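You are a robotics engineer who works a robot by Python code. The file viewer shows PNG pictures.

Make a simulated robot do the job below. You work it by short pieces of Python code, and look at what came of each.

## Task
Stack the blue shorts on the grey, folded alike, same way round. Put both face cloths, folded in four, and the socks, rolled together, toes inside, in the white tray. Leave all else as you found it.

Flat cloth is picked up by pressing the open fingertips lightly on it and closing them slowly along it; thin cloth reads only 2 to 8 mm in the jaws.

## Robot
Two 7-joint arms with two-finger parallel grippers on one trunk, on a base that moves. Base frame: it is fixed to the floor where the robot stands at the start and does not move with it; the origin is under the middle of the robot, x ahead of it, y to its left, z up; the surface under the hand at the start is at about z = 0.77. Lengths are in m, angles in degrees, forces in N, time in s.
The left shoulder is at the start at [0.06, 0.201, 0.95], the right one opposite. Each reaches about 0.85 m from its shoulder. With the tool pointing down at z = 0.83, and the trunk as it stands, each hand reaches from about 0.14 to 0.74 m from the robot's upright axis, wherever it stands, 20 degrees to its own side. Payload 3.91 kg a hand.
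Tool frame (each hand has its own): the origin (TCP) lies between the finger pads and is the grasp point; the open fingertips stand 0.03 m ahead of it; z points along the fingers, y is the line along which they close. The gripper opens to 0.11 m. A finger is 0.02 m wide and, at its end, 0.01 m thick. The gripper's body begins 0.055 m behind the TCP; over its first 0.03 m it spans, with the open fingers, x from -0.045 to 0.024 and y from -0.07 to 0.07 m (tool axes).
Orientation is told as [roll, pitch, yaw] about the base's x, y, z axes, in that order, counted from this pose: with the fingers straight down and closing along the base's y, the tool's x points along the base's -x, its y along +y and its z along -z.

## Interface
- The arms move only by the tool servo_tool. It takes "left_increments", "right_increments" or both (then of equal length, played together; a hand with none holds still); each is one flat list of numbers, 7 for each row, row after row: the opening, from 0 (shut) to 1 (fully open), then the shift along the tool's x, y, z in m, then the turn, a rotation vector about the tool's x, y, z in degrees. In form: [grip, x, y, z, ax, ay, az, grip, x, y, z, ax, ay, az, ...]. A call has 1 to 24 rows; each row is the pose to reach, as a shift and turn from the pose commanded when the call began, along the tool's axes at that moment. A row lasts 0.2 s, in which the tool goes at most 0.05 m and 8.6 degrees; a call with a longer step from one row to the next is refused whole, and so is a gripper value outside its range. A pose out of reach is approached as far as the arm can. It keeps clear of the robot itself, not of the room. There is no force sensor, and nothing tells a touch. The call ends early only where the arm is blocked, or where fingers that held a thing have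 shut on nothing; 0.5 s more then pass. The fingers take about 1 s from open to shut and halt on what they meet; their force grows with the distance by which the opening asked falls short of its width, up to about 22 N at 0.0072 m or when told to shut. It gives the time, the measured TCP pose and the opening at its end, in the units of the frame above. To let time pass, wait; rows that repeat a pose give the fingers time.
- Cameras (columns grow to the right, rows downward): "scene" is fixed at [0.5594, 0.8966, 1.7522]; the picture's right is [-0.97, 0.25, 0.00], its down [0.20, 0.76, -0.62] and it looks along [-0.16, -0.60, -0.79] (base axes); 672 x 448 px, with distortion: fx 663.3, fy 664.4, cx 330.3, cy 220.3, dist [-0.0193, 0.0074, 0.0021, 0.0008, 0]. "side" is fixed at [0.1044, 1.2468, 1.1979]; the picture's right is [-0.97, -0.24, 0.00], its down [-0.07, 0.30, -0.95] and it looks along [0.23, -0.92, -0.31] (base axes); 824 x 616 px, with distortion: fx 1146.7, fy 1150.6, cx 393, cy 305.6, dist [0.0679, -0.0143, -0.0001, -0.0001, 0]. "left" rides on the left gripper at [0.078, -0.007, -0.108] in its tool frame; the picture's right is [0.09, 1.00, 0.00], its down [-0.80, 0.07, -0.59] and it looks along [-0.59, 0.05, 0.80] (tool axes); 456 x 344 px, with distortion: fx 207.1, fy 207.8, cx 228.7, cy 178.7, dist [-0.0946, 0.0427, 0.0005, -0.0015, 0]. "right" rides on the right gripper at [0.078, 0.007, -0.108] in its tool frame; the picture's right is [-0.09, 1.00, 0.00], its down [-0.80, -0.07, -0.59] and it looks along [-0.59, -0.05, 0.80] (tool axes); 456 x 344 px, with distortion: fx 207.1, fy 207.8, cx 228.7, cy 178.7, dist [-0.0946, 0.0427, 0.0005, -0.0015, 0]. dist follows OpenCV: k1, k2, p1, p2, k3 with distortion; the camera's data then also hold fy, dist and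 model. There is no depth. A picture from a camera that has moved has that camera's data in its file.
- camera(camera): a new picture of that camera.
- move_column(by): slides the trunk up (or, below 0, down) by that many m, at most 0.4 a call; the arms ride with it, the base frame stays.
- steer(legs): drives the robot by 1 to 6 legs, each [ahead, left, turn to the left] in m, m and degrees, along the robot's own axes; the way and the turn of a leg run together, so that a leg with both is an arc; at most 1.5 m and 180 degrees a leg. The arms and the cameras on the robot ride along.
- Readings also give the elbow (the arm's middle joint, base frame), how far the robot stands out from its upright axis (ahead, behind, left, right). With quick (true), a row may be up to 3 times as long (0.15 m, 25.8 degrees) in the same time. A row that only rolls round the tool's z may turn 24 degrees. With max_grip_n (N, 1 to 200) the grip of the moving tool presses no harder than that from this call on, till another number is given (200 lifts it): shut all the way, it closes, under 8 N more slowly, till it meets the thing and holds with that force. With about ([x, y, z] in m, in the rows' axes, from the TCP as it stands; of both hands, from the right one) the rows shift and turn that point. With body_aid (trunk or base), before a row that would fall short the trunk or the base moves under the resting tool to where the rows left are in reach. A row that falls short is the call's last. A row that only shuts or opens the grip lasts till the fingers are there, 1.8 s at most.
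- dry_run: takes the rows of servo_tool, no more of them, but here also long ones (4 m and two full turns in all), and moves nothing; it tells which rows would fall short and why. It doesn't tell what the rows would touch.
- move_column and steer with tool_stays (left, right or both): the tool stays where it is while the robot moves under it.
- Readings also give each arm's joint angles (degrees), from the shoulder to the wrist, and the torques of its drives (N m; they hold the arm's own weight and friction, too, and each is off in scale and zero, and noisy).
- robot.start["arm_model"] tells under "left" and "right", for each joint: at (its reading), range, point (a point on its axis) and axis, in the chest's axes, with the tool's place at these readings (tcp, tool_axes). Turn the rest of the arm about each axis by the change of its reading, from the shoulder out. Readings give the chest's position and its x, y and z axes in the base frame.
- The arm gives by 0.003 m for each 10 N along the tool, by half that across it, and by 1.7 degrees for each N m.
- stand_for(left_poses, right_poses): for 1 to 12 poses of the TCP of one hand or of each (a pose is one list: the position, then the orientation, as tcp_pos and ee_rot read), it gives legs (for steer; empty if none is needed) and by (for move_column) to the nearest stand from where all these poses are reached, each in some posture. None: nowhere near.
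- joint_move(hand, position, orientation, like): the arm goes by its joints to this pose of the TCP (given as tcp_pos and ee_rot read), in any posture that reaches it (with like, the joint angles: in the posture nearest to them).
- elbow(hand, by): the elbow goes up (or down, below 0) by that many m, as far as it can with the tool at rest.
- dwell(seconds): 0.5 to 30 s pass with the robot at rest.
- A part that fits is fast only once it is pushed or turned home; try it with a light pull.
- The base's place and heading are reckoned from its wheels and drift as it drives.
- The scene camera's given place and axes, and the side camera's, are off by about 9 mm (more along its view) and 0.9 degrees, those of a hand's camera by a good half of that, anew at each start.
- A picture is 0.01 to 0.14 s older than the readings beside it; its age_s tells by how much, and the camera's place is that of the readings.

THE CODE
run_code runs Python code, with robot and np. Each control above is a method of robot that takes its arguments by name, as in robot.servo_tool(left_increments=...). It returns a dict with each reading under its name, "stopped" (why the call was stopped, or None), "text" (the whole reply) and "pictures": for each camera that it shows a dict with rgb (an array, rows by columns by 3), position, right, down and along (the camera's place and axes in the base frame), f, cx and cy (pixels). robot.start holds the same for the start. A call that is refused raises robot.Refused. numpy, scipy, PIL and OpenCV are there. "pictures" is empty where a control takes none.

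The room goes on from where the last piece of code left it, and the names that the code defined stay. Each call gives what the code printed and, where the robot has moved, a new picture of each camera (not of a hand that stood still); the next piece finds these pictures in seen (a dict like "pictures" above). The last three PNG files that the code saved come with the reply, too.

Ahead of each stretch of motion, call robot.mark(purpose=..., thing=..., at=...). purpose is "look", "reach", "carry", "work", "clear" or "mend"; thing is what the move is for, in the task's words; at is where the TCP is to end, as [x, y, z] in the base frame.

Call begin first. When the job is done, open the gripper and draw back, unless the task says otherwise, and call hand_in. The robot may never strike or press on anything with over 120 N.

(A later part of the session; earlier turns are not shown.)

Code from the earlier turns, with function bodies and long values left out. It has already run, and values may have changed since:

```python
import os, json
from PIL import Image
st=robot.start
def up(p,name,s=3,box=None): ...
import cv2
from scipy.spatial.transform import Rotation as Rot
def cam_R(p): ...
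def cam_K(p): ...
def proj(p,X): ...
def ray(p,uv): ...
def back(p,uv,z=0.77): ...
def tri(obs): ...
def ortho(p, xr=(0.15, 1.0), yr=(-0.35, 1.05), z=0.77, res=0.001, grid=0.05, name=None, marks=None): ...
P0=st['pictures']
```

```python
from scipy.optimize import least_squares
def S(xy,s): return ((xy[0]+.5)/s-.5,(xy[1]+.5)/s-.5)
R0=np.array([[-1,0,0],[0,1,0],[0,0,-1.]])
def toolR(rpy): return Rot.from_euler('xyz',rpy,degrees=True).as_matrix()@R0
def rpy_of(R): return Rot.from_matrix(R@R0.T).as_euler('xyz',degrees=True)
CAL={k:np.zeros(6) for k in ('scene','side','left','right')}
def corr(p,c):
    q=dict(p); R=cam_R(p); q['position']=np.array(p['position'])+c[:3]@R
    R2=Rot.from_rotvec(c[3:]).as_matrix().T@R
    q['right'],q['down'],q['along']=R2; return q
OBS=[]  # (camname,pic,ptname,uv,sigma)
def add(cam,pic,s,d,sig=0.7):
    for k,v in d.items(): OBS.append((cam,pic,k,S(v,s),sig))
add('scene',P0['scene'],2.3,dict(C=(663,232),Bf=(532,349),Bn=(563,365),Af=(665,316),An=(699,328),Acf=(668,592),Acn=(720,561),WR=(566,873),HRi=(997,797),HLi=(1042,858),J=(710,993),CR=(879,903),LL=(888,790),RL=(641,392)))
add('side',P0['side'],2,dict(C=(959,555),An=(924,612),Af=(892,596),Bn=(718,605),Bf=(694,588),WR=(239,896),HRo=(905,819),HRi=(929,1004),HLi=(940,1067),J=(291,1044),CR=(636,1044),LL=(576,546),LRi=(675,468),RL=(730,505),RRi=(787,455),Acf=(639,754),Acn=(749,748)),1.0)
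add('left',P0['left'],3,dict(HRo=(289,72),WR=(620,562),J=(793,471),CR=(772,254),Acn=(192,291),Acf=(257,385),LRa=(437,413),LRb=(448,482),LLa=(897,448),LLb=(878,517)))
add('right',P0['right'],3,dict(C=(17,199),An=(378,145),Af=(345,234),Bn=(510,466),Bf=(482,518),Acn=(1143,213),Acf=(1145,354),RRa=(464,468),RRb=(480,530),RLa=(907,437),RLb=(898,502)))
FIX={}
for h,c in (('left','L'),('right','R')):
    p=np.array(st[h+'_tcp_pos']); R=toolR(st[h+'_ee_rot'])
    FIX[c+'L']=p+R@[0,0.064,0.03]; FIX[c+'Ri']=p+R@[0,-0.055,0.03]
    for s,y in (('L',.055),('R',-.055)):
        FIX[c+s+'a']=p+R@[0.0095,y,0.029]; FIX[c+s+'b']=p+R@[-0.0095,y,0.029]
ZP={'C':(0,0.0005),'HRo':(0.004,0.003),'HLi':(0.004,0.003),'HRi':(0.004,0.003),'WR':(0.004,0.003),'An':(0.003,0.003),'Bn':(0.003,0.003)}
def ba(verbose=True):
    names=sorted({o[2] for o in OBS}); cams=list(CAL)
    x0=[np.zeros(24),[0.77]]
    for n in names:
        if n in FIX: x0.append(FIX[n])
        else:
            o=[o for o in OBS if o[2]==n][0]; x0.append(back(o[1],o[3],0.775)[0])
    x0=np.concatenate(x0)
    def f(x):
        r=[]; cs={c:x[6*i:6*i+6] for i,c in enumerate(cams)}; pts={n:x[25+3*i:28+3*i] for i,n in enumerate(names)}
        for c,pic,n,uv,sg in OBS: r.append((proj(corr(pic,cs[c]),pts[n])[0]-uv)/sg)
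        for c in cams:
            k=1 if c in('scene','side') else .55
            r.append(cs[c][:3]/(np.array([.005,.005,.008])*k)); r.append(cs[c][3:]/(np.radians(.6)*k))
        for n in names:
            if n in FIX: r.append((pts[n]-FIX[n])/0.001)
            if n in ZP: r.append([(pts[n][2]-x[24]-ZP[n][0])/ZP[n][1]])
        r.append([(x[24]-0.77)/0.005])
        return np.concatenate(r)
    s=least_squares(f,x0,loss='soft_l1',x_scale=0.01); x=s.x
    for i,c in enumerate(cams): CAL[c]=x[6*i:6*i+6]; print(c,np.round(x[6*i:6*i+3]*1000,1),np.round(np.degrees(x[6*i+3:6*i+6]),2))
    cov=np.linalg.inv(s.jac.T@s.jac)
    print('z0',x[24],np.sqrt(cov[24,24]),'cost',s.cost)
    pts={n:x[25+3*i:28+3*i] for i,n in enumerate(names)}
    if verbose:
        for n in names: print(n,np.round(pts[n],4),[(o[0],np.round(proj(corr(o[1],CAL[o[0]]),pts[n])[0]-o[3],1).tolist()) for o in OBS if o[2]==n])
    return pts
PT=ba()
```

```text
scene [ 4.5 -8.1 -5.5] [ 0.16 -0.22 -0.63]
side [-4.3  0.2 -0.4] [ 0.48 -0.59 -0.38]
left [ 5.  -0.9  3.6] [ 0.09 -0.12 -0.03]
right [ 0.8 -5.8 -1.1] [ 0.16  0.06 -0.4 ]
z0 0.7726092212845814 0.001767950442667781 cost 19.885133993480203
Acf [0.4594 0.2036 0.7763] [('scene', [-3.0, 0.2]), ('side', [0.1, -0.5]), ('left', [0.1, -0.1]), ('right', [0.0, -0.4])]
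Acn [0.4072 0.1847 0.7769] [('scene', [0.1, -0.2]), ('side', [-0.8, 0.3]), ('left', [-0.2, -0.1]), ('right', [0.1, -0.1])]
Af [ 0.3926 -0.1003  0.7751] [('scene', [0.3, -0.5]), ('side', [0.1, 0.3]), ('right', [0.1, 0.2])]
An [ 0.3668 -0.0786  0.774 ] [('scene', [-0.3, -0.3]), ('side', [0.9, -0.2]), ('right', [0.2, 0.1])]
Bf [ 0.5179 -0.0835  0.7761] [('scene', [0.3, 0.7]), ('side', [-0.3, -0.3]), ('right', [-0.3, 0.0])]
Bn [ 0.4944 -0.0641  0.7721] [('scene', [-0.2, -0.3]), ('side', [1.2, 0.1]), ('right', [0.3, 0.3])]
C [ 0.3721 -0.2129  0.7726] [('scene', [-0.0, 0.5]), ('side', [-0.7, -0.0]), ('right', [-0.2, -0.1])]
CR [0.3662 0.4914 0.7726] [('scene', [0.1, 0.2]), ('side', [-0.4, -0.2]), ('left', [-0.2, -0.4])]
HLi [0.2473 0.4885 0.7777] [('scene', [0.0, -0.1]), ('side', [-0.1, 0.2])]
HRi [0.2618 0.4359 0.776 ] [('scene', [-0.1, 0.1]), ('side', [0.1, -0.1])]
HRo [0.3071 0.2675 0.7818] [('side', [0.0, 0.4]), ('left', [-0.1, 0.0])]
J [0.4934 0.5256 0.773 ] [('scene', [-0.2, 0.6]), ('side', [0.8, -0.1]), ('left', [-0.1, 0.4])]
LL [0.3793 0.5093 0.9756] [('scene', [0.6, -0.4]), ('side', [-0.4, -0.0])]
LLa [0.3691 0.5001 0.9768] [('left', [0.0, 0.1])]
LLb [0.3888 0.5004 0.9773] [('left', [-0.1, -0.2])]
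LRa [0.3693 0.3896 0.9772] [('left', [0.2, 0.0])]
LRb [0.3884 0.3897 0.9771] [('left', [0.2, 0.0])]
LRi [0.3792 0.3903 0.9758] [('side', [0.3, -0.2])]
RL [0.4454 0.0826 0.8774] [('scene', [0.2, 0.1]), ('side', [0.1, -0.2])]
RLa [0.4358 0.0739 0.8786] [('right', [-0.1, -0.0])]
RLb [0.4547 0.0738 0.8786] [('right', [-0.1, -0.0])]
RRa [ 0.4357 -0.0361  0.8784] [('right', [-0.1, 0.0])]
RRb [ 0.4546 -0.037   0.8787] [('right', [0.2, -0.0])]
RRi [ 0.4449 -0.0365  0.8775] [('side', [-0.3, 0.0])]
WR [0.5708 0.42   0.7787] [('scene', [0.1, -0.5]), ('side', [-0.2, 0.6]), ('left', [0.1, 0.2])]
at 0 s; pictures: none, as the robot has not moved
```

```python
TH=np.radians(11.3)
def Rz(a): return np.array([[np.cos(a),-np.sin(a),0],[np.sin(a),np.cos(a),0],[0,0,1]])
ODO=np.zeros(3)   # true = Rz(ODO[2])*told + ODO[:2]  (base frame)
def b2t(p,ride=True):
    p=np.array(p,float)
    if ride: p=Rz(ODO[2])@p+[ODO[0],ODO[1],0]
    return Rz(-TH)@p
def t2b(p): return Rz(-ODO[2])@(Rz(TH)@np.array(p,float)-[ODO[0],ODO[1],0])
def R_b2t(R,ride=True): return Rz(-TH+(ODO[2] if ride else 0))@R
def R_t2b(R): return Rz(TH-ODO[2])@R
def T(name,p):
    q=corr(p,CAL[name]); ride=name in('left','right')
    q['position']=b2t(q['position'],ride)
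    for k in('right','down','along'): q[k]=R_b2t(q[k],ride)
    return q
LAST=dict(st); CMD={}; GRIP={'left':1.0,'right':1.0}; HIST=[]
def meas(h): return b2t(LAST[h+'_tcp_pos']),R_b2t(toolR(LAST[h+'_ee_rot']))
def sync(hs=('left','right')):
    for h in hs: CMD[h]=(np.array(LAST[h+'_tcp_pos'],float),toolR(LAST[h+'_ee_rot']))   # told base frame
def cmd(h): return b2t(CMD[h][0]),R_b2t(CMD[h][1])
def upd(r):
    LAST.update({k:v for k,v in r.items() if k!='pictures'}); return r
def show(hs=('left','right')):
    for h in hs:
        p,R=meas(h); pc,Rc=cmd(h)
        print(h,'p',np.round(p,4),'rpy',np.round(rpy_of(R),1),'w',LAST[h+'_width'],'err mm',np.round((p-pc)*1000,1),'q',LAST[h+'_joint angles'],'tq',LAST[h+'_joint torques'],'elb',np.round(b2t(LAST[h+'_elbow']),3))
    b=LAST['robot x, y, heading']; print('t',LAST['clock'],'stopped',LAST['stopped'],'base',np.round(b2t([b[0],b[1],0])[:2],3),round(b[2]+np.degrees(ODO[2]-TH),2),'chest z',LAST['chest position'][2],'out',LAST['stands out'])
def mark(purpose,thing,at): robot.mark(purpose=purpose,thing=thing,at=[round(float(x),3) for x in t2b(at)])
def leg_to(v,u,head):
    b=LAST['robot x, y, heading']; p=b2t([b[0],b[1],0]); h0=np.radians(b[2])+ODO[2]-TH; d=np.radians(head)-h0
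    w=Rz(-(h0+d/2))@np.array([v-p[0],u-p[1],0]); k=1 if abs(d)<1e-6 else (d/2)/np.sin(d/2)
    return [float(w[0]*k),float(w[1]*k),float(np.degrees(d))]
def pic(name):
    r=robot.camera(camera=name); p=r['pictures'][name]; HIST.append((name,p,dict(LAST),ODO.copy())); return T(name,p)
sync(); show()
for k,v in PT.items(): print(k,np.round(b2t(v),3),end='; ')
leg=leg_to(0.0,0.40,0); print(leg)
mark('reach','blue shorts',[0.379,0.845,1.006])
r=upd(robot.steer(legs=[leg])); print(r['text']); sync(); show()
```

```text
left p [0.4589 0.3623 1.006 ] rpy [  0.    0.1 -11.3] w 0.11 err mm [0. 0. 0.] q [22.4, 5.8, -1.3, 85.4, -18.4, 81.0, -21.9] tq [-2.68, -9.3, 2.6, -6.84, 0.1, 0.11, 0.27] elb [0.155 0.305 1.261]
right p [ 0.4402 -0.069   0.9075] rpy [  0.    0.  -11.3] w 0.11 err mm [0. 0. 0.] q [-32.5, 39.0, 2.8, 87.2, -19.8, 66.8, 44.7] tq [-3.87, -12.36, 2.58, -6.06, 0.05, 0.11, -0.02] elb [ 0.198 -0.227  1.236]
t 0.0 stopped None base [0.002 0.002] -11.2 chest z 0.9494 out [0.5, 0.29, 0.52, 0.3]
Acf [0.49  0.11  0.776]; Acn [0.435 0.101 0.777]; Af [ 0.365 -0.175  0.775]; An [ 0.344 -0.149  0.774]; Bf [ 0.491 -0.183  0.776]; Bn [ 0.472 -0.16   0.772]; C [ 0.323 -0.282  0.773]; CR [0.455 0.41  0.773]; HLi [0.338 0.431 0.778]; HRi [0.342 0.376 0.776]; HRo [0.354 0.202 0.782]; J [0.587 0.419 0.773]; LL [0.472 0.425 0.976]; LLa [0.46  0.418 0.977]; LLb [0.479 0.415 0.977]; LRa [0.439 0.31  0.977]; LRb [0.457 0.306 0.977]; LRi [0.448 0.308 0.976]; RL [ 0.453 -0.006  0.877]; RLa [ 0.442 -0.013  0.879]; RLb [ 0.46  -0.017  0.879]; RRa [ 0.42  -0.121  0.878]; RRb [ 0.439 -0.125  0.879]; RRi [ 0.429 -0.123  0.878]; WR [0.642 0.3   0.779]; [-0.04081913717294042, 0.3965824225325341, 11.200000000000001]
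clock: 2.8
left_tcp_pos: [0.2117, 0.8945, 1.0059]
left_ee_rot: [-0.1, 0.1, 10.7]
left_width: 0.11
left_joint angles: [22.4, 5.8, -1.3, 85.3, -18.4, 81.1, -21.9]
left_joint torques: [-2.5, -9.02, 2.43, -6.78, 0.1, 0.06, 0.22]
left_elbow: [-0.049, 0.727, 1.261]
right_tcp_pos: [0.356, 0.4876, 0.9074]
right_ee_rot: [-0.1, 0.1, 10.7]
right_width: 0.11
right_joint angles: [-32.5, 39.0, 2.8, 87.1, -19.8, 67.0, 44.7]
right_joint torques: [-4.42, -12.36, 2.63, -5.9, 0.02, 0.1, -0.02]
right_elbow: [0.191, 0.25, 1.235]
trunk travel left (down, up): [-0.394, 0.196]
robot x, y, heading: [-0.0763, 0.385, 10.7]
stands out: [0.5, 0.29, 0.52, 0.3]
chest position: [-0.0769, 0.388, 0.9494]
chest axes: [[0.9827, 0.1852, -0.0016], [-0.1852, 0.9827, -0.0012], [0.0014, 0.0014, 1.0]]
left p [0.3829 0.8357 1.0059] rpy [-0.1  0.1 -0.6] w 0.11 err mm [0. 0. 0.] q [22.4, 5.8, -1.3, 85.3, -18.4, 81.1, -21.9] tq [-2.5, -9.02, 2.43, -6.78, 0.1, 0.06, 0.22] elb [0.094 0.723 1.261]
right p [0.4446 0.4084 0.9074] rpy [-0.1  0.1 -0.6] w 0.11 err mm [0. 0. 0.] q [-32.5, 39.0, 2.8, 87.1, -19.8, 67.0, 44.7] tq [-4.42, -12.36, 2.63, -5.9, 0.02, 0.1, -0.02] elb [0.236 0.208 1.235]
t 2.8 stopped None base [0.001 0.392] -0.6 chest z 0.9494 out [0.5, 0.29, 0.52, 0.3]
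at 3 s; pictures: scene, right, left, side
```

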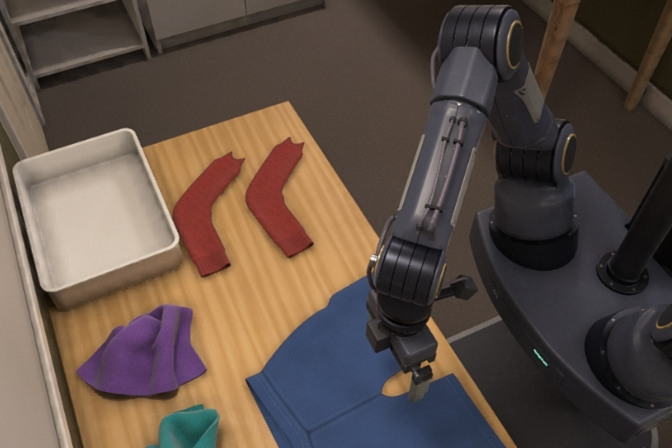

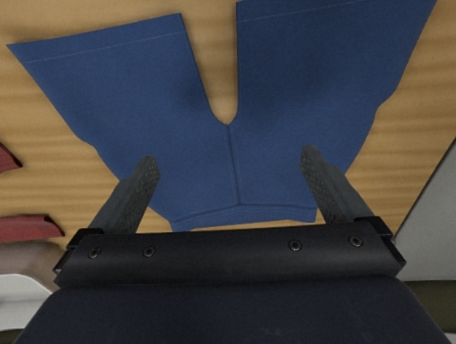

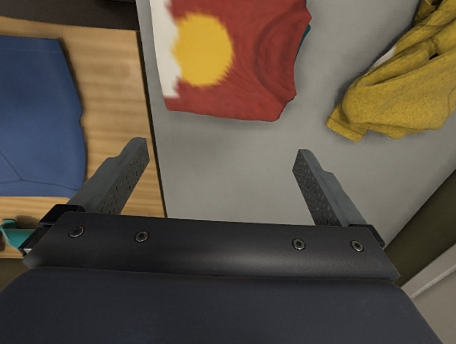

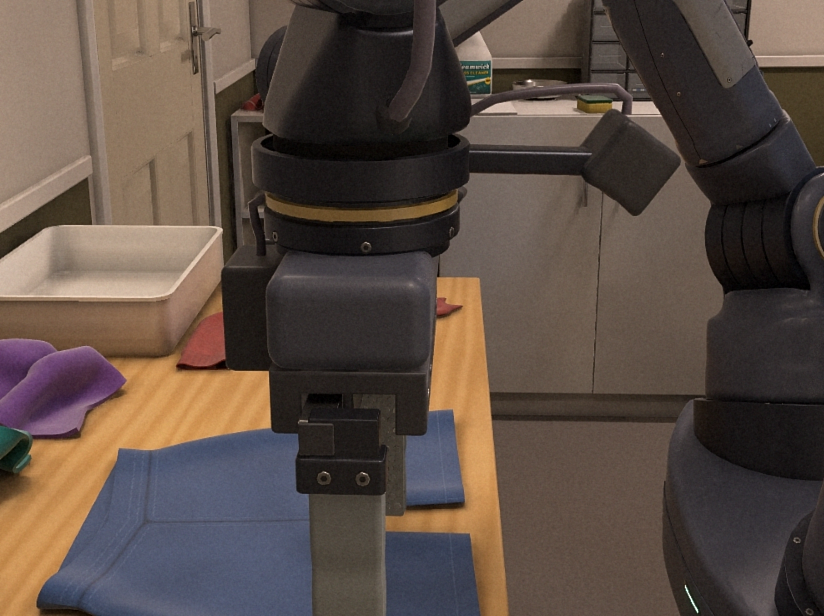

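```python
P1={k:dict(v) for k,v in seen.items()}; L1=dict(LAST)
ortho(T('left',P1['left']),xr=(0.2,0.95),yr=(0.1,1.4),name='a.png')
ortho(T('right',P1['right']),xr=(0.2,0.95),yr=(-0.1,0.9),name='b.png')
up(P1['left'],'c.png',3)
```

```text
at 3 s; pictures: a.png, b.png, c.png
```

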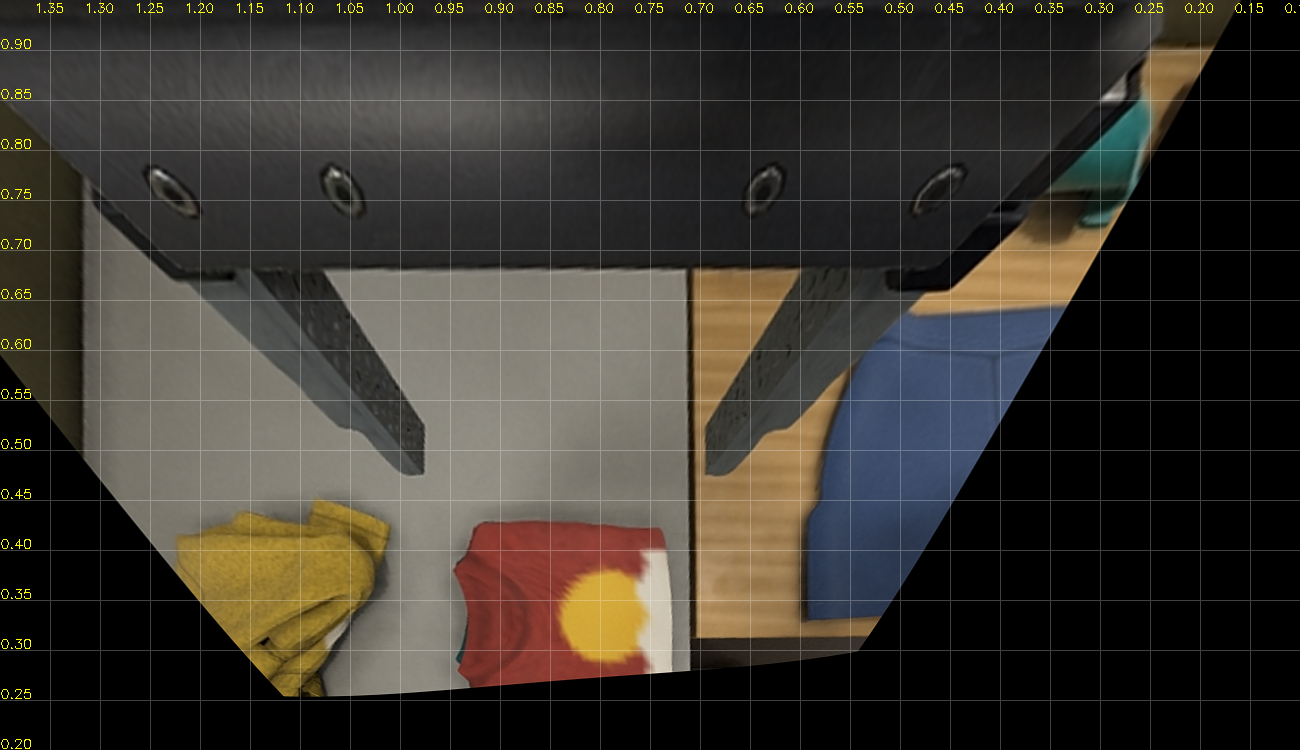

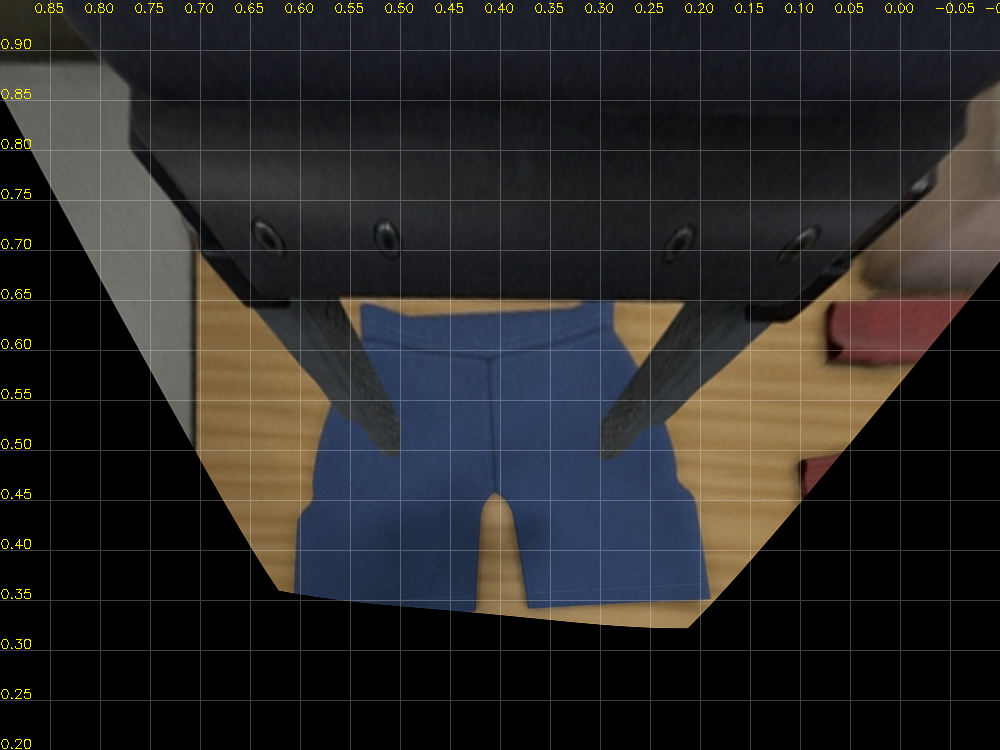

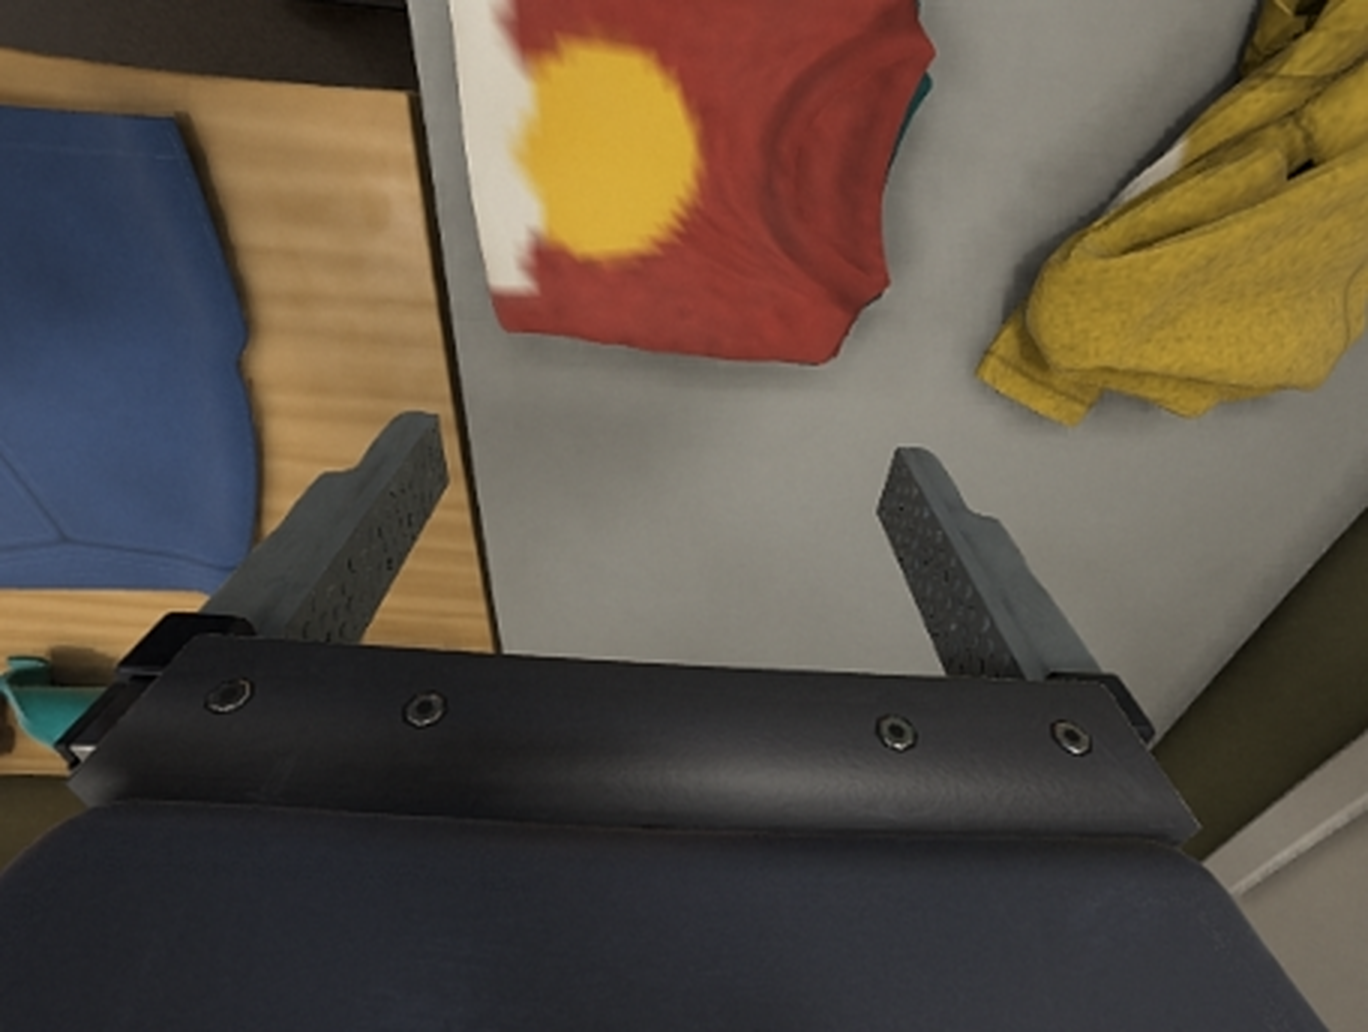

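```python
from scipy.spatial.transform import Slerp
def asR(o): 
    o=np.array(o,float); return toolR(o) if o.shape==(3,) else o
def plan(step=0.045,astep=7.5,ns=None,**hands):
    # hands: left=[(pos,rpy or R,grip),...] in table frame; returns per-hand pose lists
    n=len(next(iter(hands.values()))); cur={h:cmd(h)+(GRIP[h],) for h in hands}; out={h:[] for h in hands}
    for i in range(n):
        tg={}; k=1
        for h,w in hands.items():
            p,o,g=w[i]; p0,R0_,g0=cur[h]
            p=p0 if p is None else np.array(p,float); R=R0_ if o is None else asR(o); g=g0 if g is None else g
            tg[h]=(p,R,g); s=step[i] if np.ndim(step) else step
            k=max(k,int(np.ceil(np.linalg.norm(p-p0)/s-1e-6)),int(np.ceil(np.degrees(Rot.from_matrix(R0_.T@R).magnitude())/astep-1e-6)))
        if ns is not None and ns[i]: k=max(k,ns[i])
        for h in hands:
            p0,R0_,g0=cur[h]; p,R,g=tg[h]; rv=Rot.from_matrix(R0_.T@R).as_rotvec()
            for j in range(1,k+1):
                a=j/k; out[h].append((p0+a*(p-p0),R0_@Rot.from_rotvec(a*rv).as_matrix(),g0+a*(g-g0)))
            cur[h]=tg[h]
    return out
def rows_of(h,poses):
    p0,R0_=cmd(h); r=[]
    for p,R,g in poses: r+=[float(np.clip(g,0,1))]+list(R0_.T@(p-p0))+list(np.degrees(Rot.from_matrix(R0_.T@R).as_rotvec()))
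    return [float(x) for x in r]
def dry(pl):
    n=len(next(iter(pl.values()))); idx=list(range(n)) if n<=24 else sorted(set(np.round(np.linspace(0,n-1,24)).astype(int)))
    r=robot.dry_run(**{h+'_increments':rows_of(h,[ps[i] for i in idx]) for h,ps in pl.items()}); print('DRY n=%d:'%n,r['text'][:900]); return r
def run(pl,**kw):
    n=len(next(iter(pl.values()))); nc=int(np.ceil(n/24)); m=int(np.ceil(n/nc))
    for a in range(0,n,m):
        r=upd(robot.servo_tool(**{h+'_increments':rows_of(h,ps[a:a+m]) for h,ps in pl.items()},**kw))
        for h,ps in pl.items():
            p,R,g=ps[a:a+m][-1]; CMD[h]=(t2b(p),R_t2b(R)); GRIP[h]=g
        bad=r['stopped'] or max(np.linalg.norm(meas(h)[0]-cmd(h)[0]) for h in pl)>0.012
        if bad:
            print('!! STOP/SHORT',r['text'][:700]); sync(list(pl)); return False
    return True
def go(step=0.045,astep=7.5,ns=None,kw={},**hands): return run(plan(step,astep,ns,**hands),**kw)
pl=plan(left=[([0.69,0.59,0.99],[0,-20,0],1)])
dry(pl)
mark('look','grey shorts',[0.69,0.59,0.99])
run(pl); show(['left'])
pg=pic('left'); up(pg,'a.png',3); ortho(pg,xr=(0.55,0.98),yr=(0.15,0.85),res=0.0005,z=0.78,name='b.png');
```

```text
DRY n=9: every row is in reach
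left p [0.6898 0.5894 0.9908] rpy [  0.1 -19.8   0.1] w 0.11 err mm [-0.2 -0.6  0.8] q [-6.4, 47.8, 5.0, 43.4, -27.2, 72.7, 10.9] tq [-6.37, -16.89, 2.21, -7.05, 0.12, -0.2, 0.21] elb [0.31  0.644 1.173]
t 5.5 stopped None base [0.001 0.393] -0.6 chest z 0.9494 out [0.71, 0.29, 0.32, 0.3]
at 6 s; pictures: scene, left, side, a.png, b.png
```

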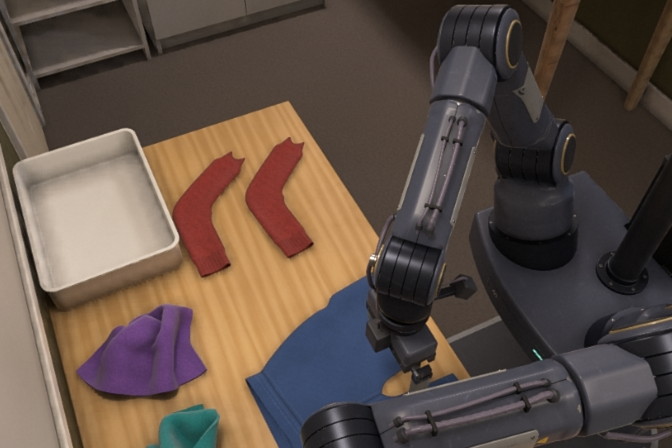

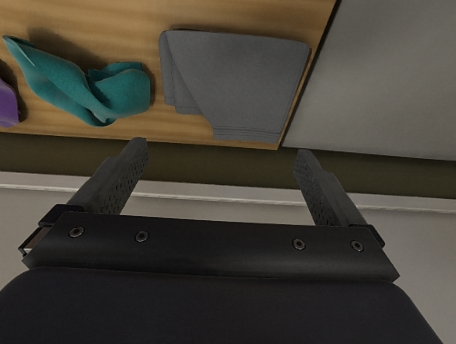

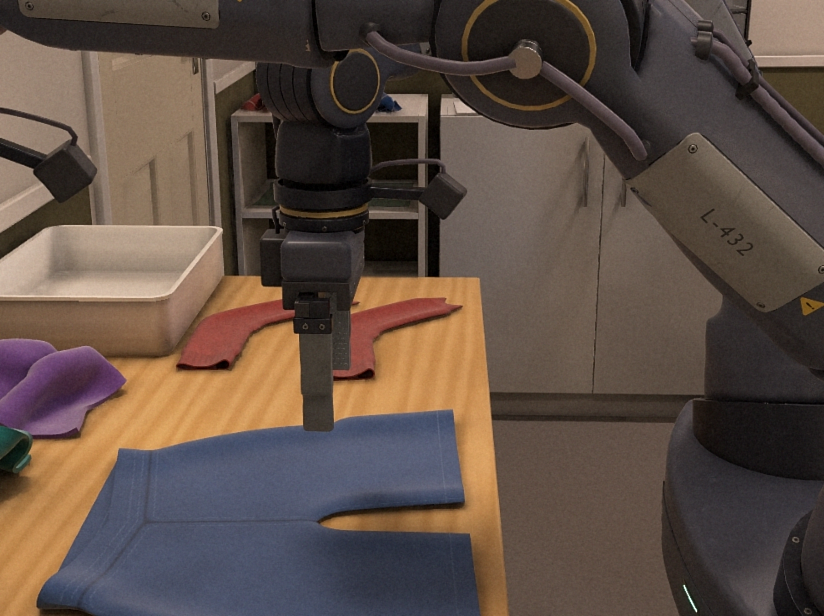

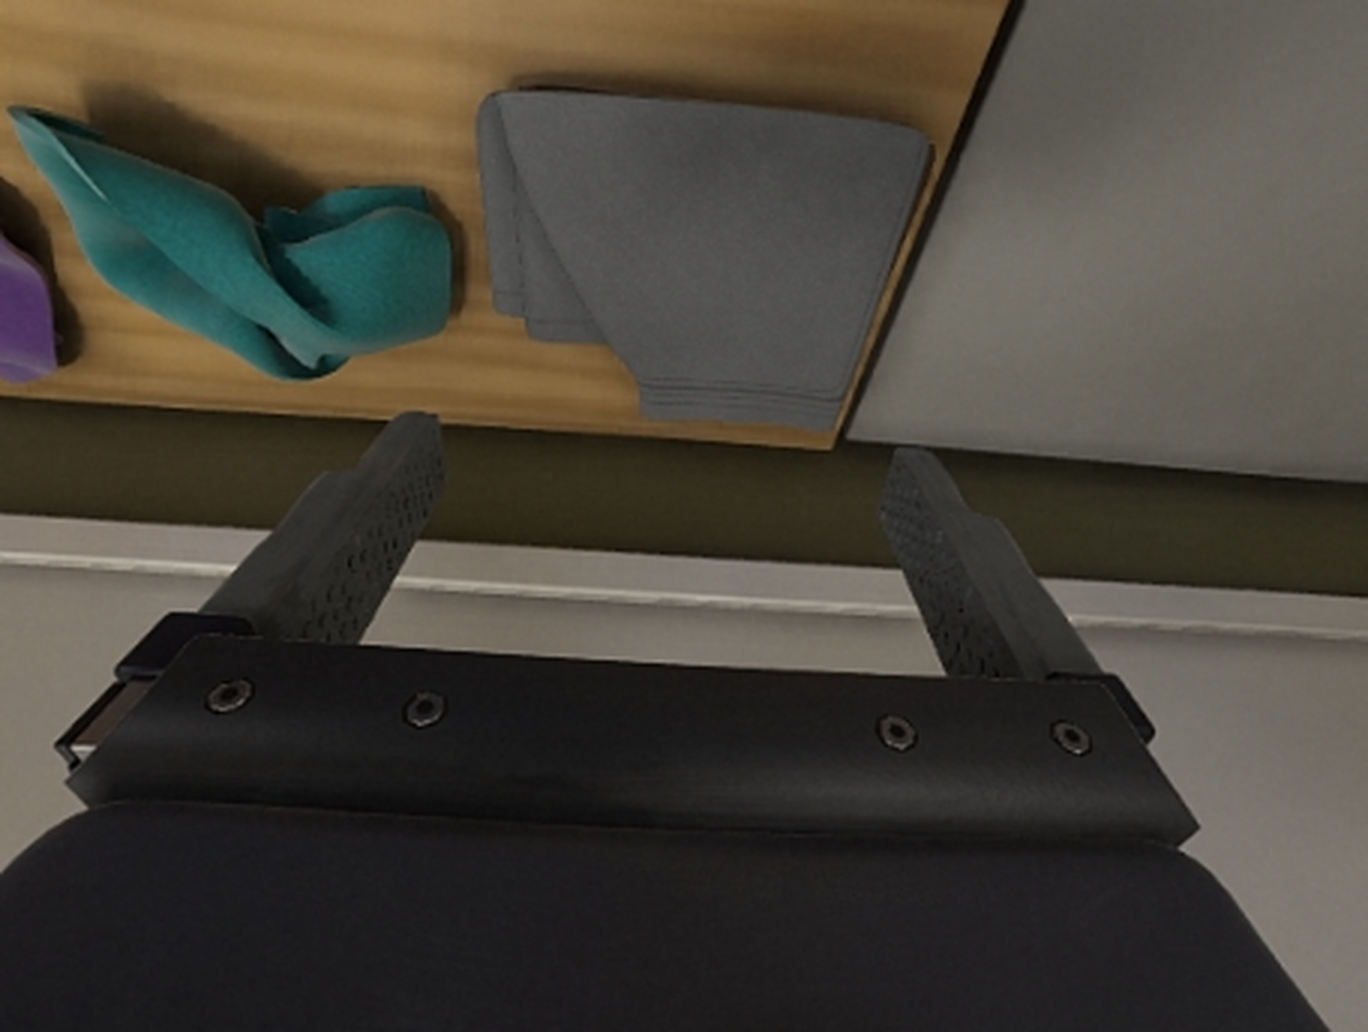

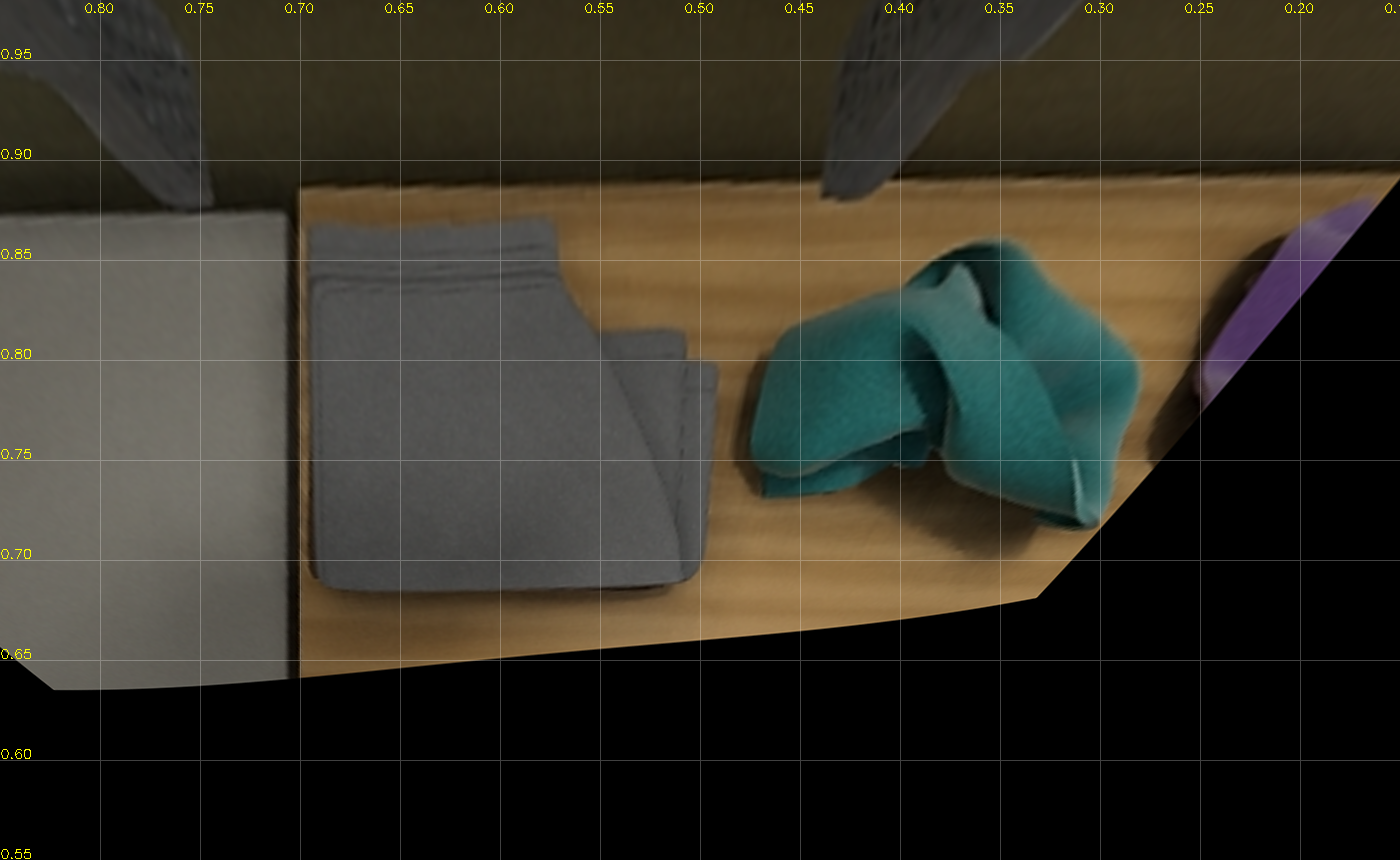

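```python
P2={k:dict(v) for k,v in seen.items()}; L2=dict(LAST)
up(P1['right'],'a.png',3)
a=Image.fromarray(P2['side']['rgb']).crop((270,300,390,450)).resize((720,900),Image.LANCZOS)
b=Image.fromarray(P1['scene']['rgb']).crop((360,300,480,448)).resize((720,888),Image.LANCZOS)
c=Image.new('RGB',(1440,900)); c.paste(a,(0,0)); c.paste(b,(720,0)); c.save('b.png')
g=P2['left']['rgb'][15:160,145:330].astype(float); g=np.clip((g-40)*2.6,0,255).astype(np.uint8); up(g,'c.png',7)
```

```text
at 6 s; pictures: a.png, b.png, c.png
```

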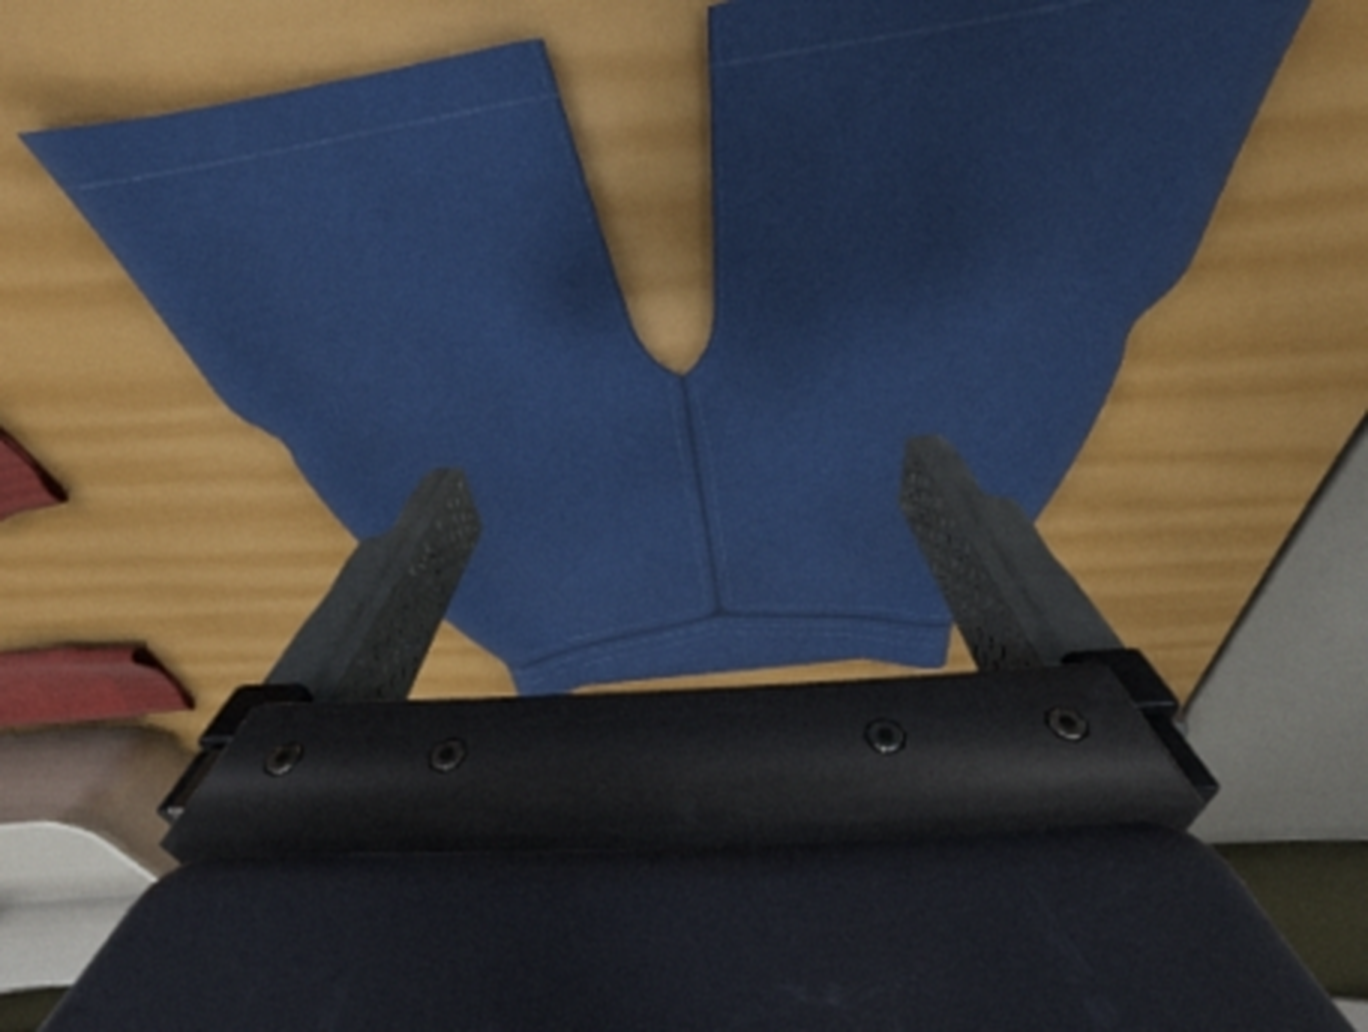

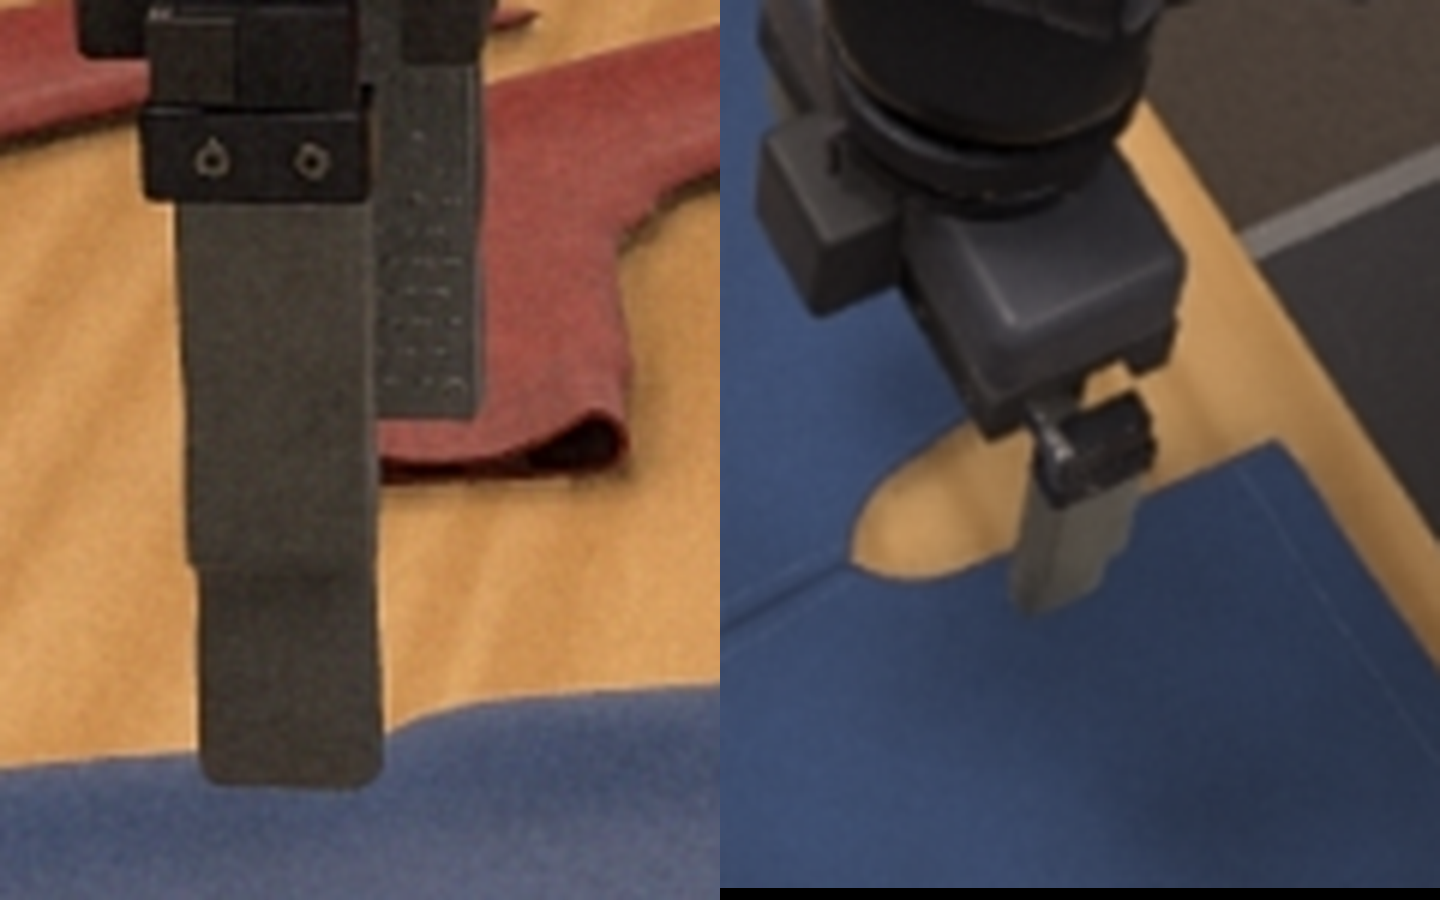

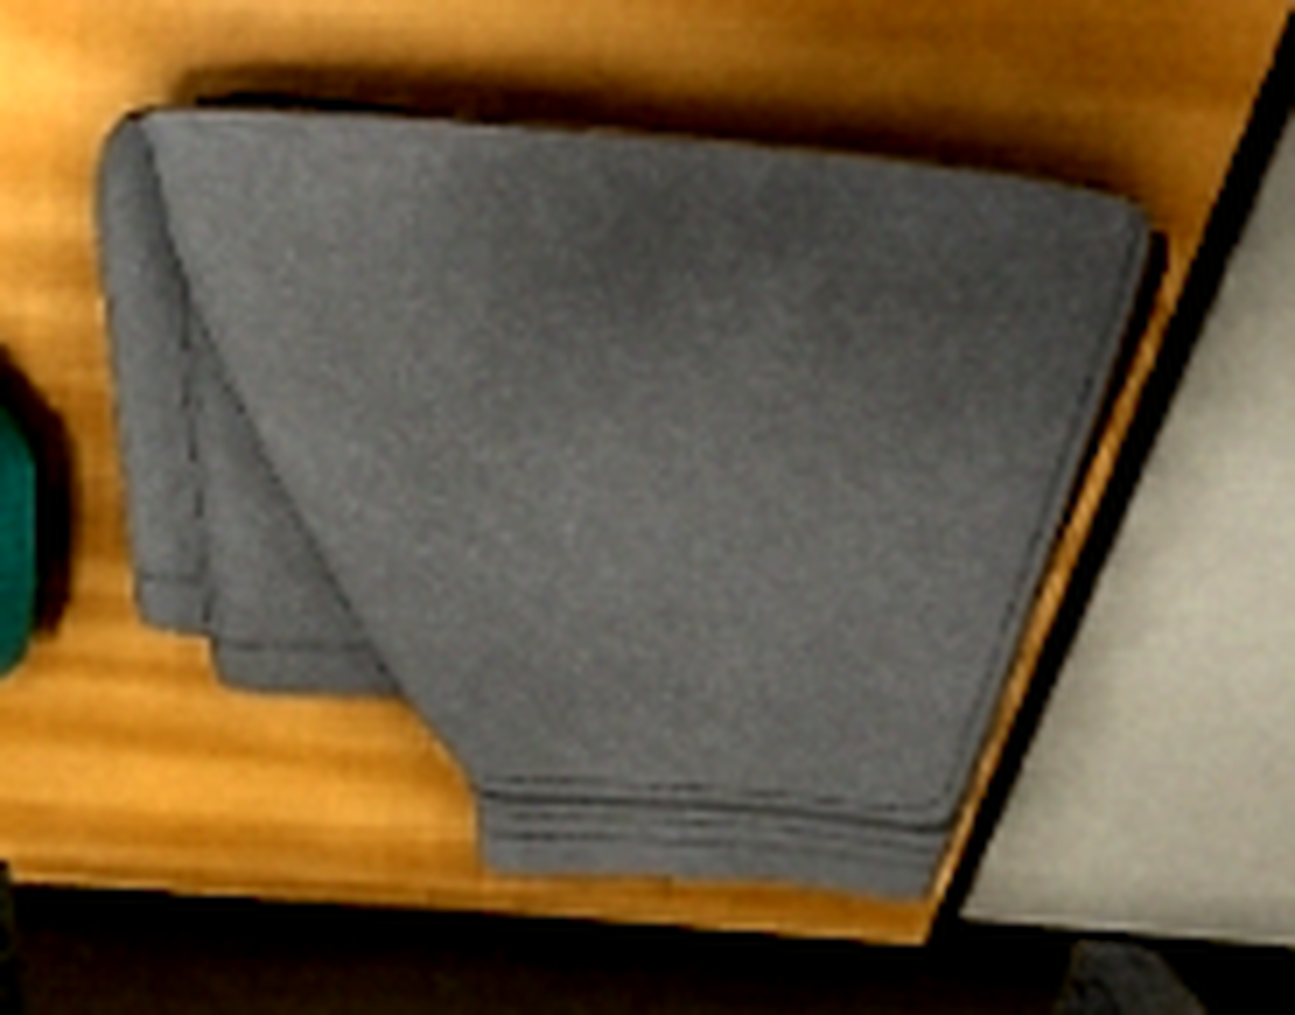

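```python
OBS=[o+(0,) for o in OBS]; FIXS={k:0 for k in FIX}; NST=1; ODOS={0:np.zeros(3)}
def add(cam,pic,s,d,sig=0.7,stand=0,off=(0,0)):
    for k,v in d.items(): OBS.append((cam,pic,k,tuple(np.array(S(v,s))+off),sig,stand))
def odo_apply(p,o):
    q=dict(p); R=Rz(o[2]); q['position']=R@p['position']+[o[0],o[1],0]
    for k in('right','down','along'): q[k]=R@p[k]
    return q
def ba(verbose=True,only=None):
    names=sorted({o[2] for o in OBS}); cams=list(CAL); ns=max(o[5] for o in OBS); b=25+3*ns
    x0=[np.concatenate([CAL[c] for c in cams]),[0.77],np.concatenate([ODOS.get(i+1,np.zeros(3)) for i in range(ns)])]
    for n in names:
        if n in FIX: x0.append(FIX[n])
        else:
            o=[o for o in OBS if o[2]==n][0]; x0.append(back(o[1],o[3],0.775)[0])
    x0=np.concatenate(x0)
    def un(x): return {c:x[6*i:6*i+6] for i,c in enumerate(cams)},{0:np.zeros(3),**{i+1:x[25+3*i:28+3*i] for i in range(ns)}},{n:x[b+3*i:b+3+3*i] for i,n in enumerate(names)}
    def cp(o,cs,od):
        q=corr(o[1],cs[o[0]]); return odo_apply(q,od[o[5]]) if o[0] in('left','right') else q
    def f(x):
        r=[]; cs,od,pts=un(x); cache={}
        for o in OBS:
            key=(id(o[1]),o[5])
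            if key not in cache: cache[key]=cp(o,cs,od)
            r.append((proj(cache[key],pts[o[2]])[0]-o[3])/o[4])
        for c in cams:
            k=1 if c in('scene','side') else .55
            r.append(cs[c][:3]/(np.array([.005,.005,.008])*k)); r.append(cs[c][3:]/(np.radians(.6)*k))
        for i in range(ns): r.append((od[i+1]-od[i])/[.015,.015,.02])
        for n in names:
            if n in FIX: o=od[FIXS[n]]; r.append((pts[n]-(Rz(o[2])@FIX[n]+[o[0],o[1],0]))/0.001)
            if n in ZP: r.append([(pts[n][2]-x[24]-ZP[n][0])/ZP[n][1]])
        r.append([(x[24]-ZPRI[0])/ZPRI[1]])
        return np.concatenate(r)
    s=least_squares(f,x0,loss='soft_l1',x_scale=0.01,max_nfev=40); x=s.x; cs,od,pts=un(x)
    for c in cams: CAL[c]=cs[c]; print(c,np.round(cs[c][:3]*1000,1),np.round(np.degrees(cs[c][3:]),2))
    ODOS.update(od); print('odo',{k:np.round([v[0]*1000,v[1]*1000,np.degrees(v[2])],2).tolist() for k,v in od.items()})
    cov=np.linalg.inv(s.jac.T@s.jac); print('z0',x[24],np.sqrt(cov[24,24]),'cost',s.cost)
    if verbose:
        for n in names:
            if n in FIX and FIXS[n]==0: continue
            print(n,np.round(Rz(-TH)@pts[n],4),[(o[0][:2]+str(o[5]),np.round(proj(cp(o,cs,od),pts[n])[0]-o[3],1).tolist()) for o in OBS if o[2]==n])
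    return {n:Rz(-TH)@p for n,p in pts.items()}
ZPRI=(0.77,0.005)
add('right',P1['right'],3,dict(HRo=(19,133),HRi=(542,39),HLi=(709,6),CR=(683,376),J=(719,610),WL=(944,667),Acf=(68,498),Bcf=(193,708)),stand=1)
add('left',P1['left'],3,dict(HLo=(175,118),TL=(407,92),J=(65,541)),stand=1)
add('left',P2['left'],3,dict(TB=(832,449)),stand=1)
add('scene',P0['scene'],2.3,dict(Bcf=(464,637)))
add('side',P0['side'],2,dict(Bcf=(353,735),WL=(75,1200)),1.5)
p=np.array(L1['right_tcp_pos']); R=toolR(L1['right_ee_rot']); FIX['RL1']=p+R@[0,0.064,0.03]; FIXS['RL1']=1
add('side',P2['side'],6,dict(RL1=(292,788)),stand=1,off=(270,300)); add('scene',P1['scene'],6,dict(RL1=(1066-720,601)),stand=1,off=(360,300))
ZP.update(TL=(0,.0005),TB=(0,.0005),HLo=(0.006,0.003),WL=(0.008,0.005))
PT=ba(); ODO[:]=ODOS[1]
# arm model
AM=st['arm_model']
def fk(h,q):
    m=AM[h]; M=np.eye(4); P=[]
    for i in range(7):
        pt=np.array(m['point'][i]); ax=np.array(m['axis'][i]); ax=ax/np.linalg.norm(ax)
        P.append(M[:3,:3]@pt+M[:3,3])
        R=Rot.from_rotvec(ax*np.radians(q[i]-m['at'][i])).as_matrix(); A=np.eye(4); A[:3,:3]=R; A[:3,3]=pt-R@pt; M=M@A
    return M[:3,:3]@m['tcp']+M[:3,3],M[:3,:3]@np.array(m['tool_axes']).T,np.array(P)
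def chest(): return b2t(LAST['chest position']),R_b2t(np.array(LAST['chest axes']).T)
def jac(h,q=None):
    q=np.array(LAST[h+'_joint angles'] if q is None else q,float); p,R,_=fk(h,q); J=np.zeros((6,7)); c,C=chest()
    for i in range(7):
        d=q.copy(); d[i]+=0.01; p2,R2,_=fk(h,d); J[:3,i]=C@(p2-p)/np.radians(.01); J[3:,i]=C@Rot.from_matrix(R2@R.T).as_rotvec()/np.radians(.01)
    return J
c,C=chest()
for h in('left','right'):
    p,R,P=fk(h,LAST[h+'_joint angles']); print(h,c+C@p,meas(h)[0],np.linalg.norm(P[3]-P[1]),np.linalg.norm(P[5]-P[3]),np.linalg.norm(p-P[5]))
print(LAST['chest axes'])
```

```text
scene [ 3.6 -6.8 -5.5] [ 0.22 -0.19 -0.63]
side [-3.6  0.6 -2.8] [ 0.49 -0.6  -0.23]
left [ 4.9 -0.8  4. ] [ 0.15 -0.1   0.17]
right [ 1.3 -4.9 -1.4] [ 0.42 -0.12 -0.61]
odo {0: [0.0, 0.0, 0.0], 1: [4.0, 0.68, 0.7]}
z0 0.7713450437311574 0.0016094655964547712 cost 27.948264231885155
Acf [0.4899 0.1098 0.7752] [('sc0', [-2.7, 0.6]), ('si0', [0.4, 0.2]), ('le0', [0.1, -0.0]), ('ri0', [0.1, -0.3]), ('ri1', [-0.4, 0.3])]
Acn [0.4349 0.1013 0.7762] [('sc0', [0.4, -0.0]), ('si0', [-0.5, 0.5]), ('le0', [-0.4, 0.0]), ('ri0', [0.1, 0.1])]
Af [ 0.3647 -0.1769  0.774 ] [('sc0', [0.3, -0.5]), ('si0', [0.1, 0.3]), ('ri0', [0.1, 0.2])]
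An [ 0.3435 -0.1505  0.7728] [('sc0', [-0.2, -0.3]), ('si0', [1.0, -0.1]), ('ri0', [0.2, 0.1])]
Bcf [0.6448 0.0822 0.7743] [('ri1', [0.1, -0.4]), ('sc0', [-0.2, 0.2]), ('si0', [0.4, -1.9])]
Bf [ 0.4913 -0.1841  0.7757] [('sc0', [0.3, 0.7]), ('si0', [-0.4, -0.4]), ('ri0', [-0.3, -0.0])]
Bn [ 0.472  -0.1606  0.7715] [('sc0', [-0.2, -0.3]), ('si0', [1.1, 0.1]), ('ri0', [0.3, 0.3])]
C [ 0.3221 -0.285   0.7713] [('sc0', [-0.2, 0.1]), ('si0', [-0.5, -0.2]), ('ri0', [-0.0, -0.2])]
CR [0.4557 0.4105 0.7722] [('sc0', [0.2, 0.5]), ('si0', [-0.8, -0.5]), ('le0', [-0.2, -0.2]), ('ri1', [-0.1, -0.3])]
HLi [0.3379 0.4289 0.7756] [('sc0', [-0.4, -0.6]), ('si0', [-0.1, 0.2]), ('ri1', [0.3, -0.1])]
HLo [0.326  0.6032 0.7773] [('le1', [0.0, 0.0])]
HRi [0.3417 0.3763 0.775 ] [('sc0', [0.3, 0.3]), ('si0', [0.2, -0.1]), ('ri1', [-0.2, 0.2])]
HRo [0.3531 0.203  0.7811] [('si0', [0.1, 0.6]), ('le0', [0.0, -0.0]), ('ri1', [-0.1, 0.1])]
J [0.5869 0.4186 0.7724] [('sc0', [-0.1, 0.6]), ('si0', [1.2, 0.0]), ('le0', [-0.2, 0.3]), ('ri1', [0.0, 1.0]), ('le1', [0.1, -0.6])]
RL1 [0.4443 0.4782 0.8776] [('si1', [0.3, 0.1]), ('sc1', [-0.3, -0.3])]
TB [0.8898 0.7158 0.7713] [('le1', [0.0, 0.0])]
TL [0.3076 0.7094 0.7713] [('le1', [0.0, 0.0])]
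WL [0.6273 0.5416 0.7803] [('ri1', [0.0, -1.2]), ('si0', [-0.9, -0.9])]
WR [0.6423 0.2999 0.7783] [('sc0', [0.1, -0.5]), ('si0', [0.0, 0.8]), ('le0', [0.1, 0.4])]
left [0.68512931 0.59660931 0.99204611] [0.68655901 0.59763515 0.9908    ] 0.337987278092337 0.3120194542987146 0.20500043877540863
right [0.4422954  0.41204497 0.90833438] [0.44374339 0.41294865 0.9074    ] 0.3380482805781747 0.3120150316847708 0.20500158535719173
[[0.9827, 0.185, -0.0024], [-0.185, 0.9827, -0.0005], [0.0023, 0.0009, 1.0]]
at 6 s; pictures: none, as the robot has not moved
```

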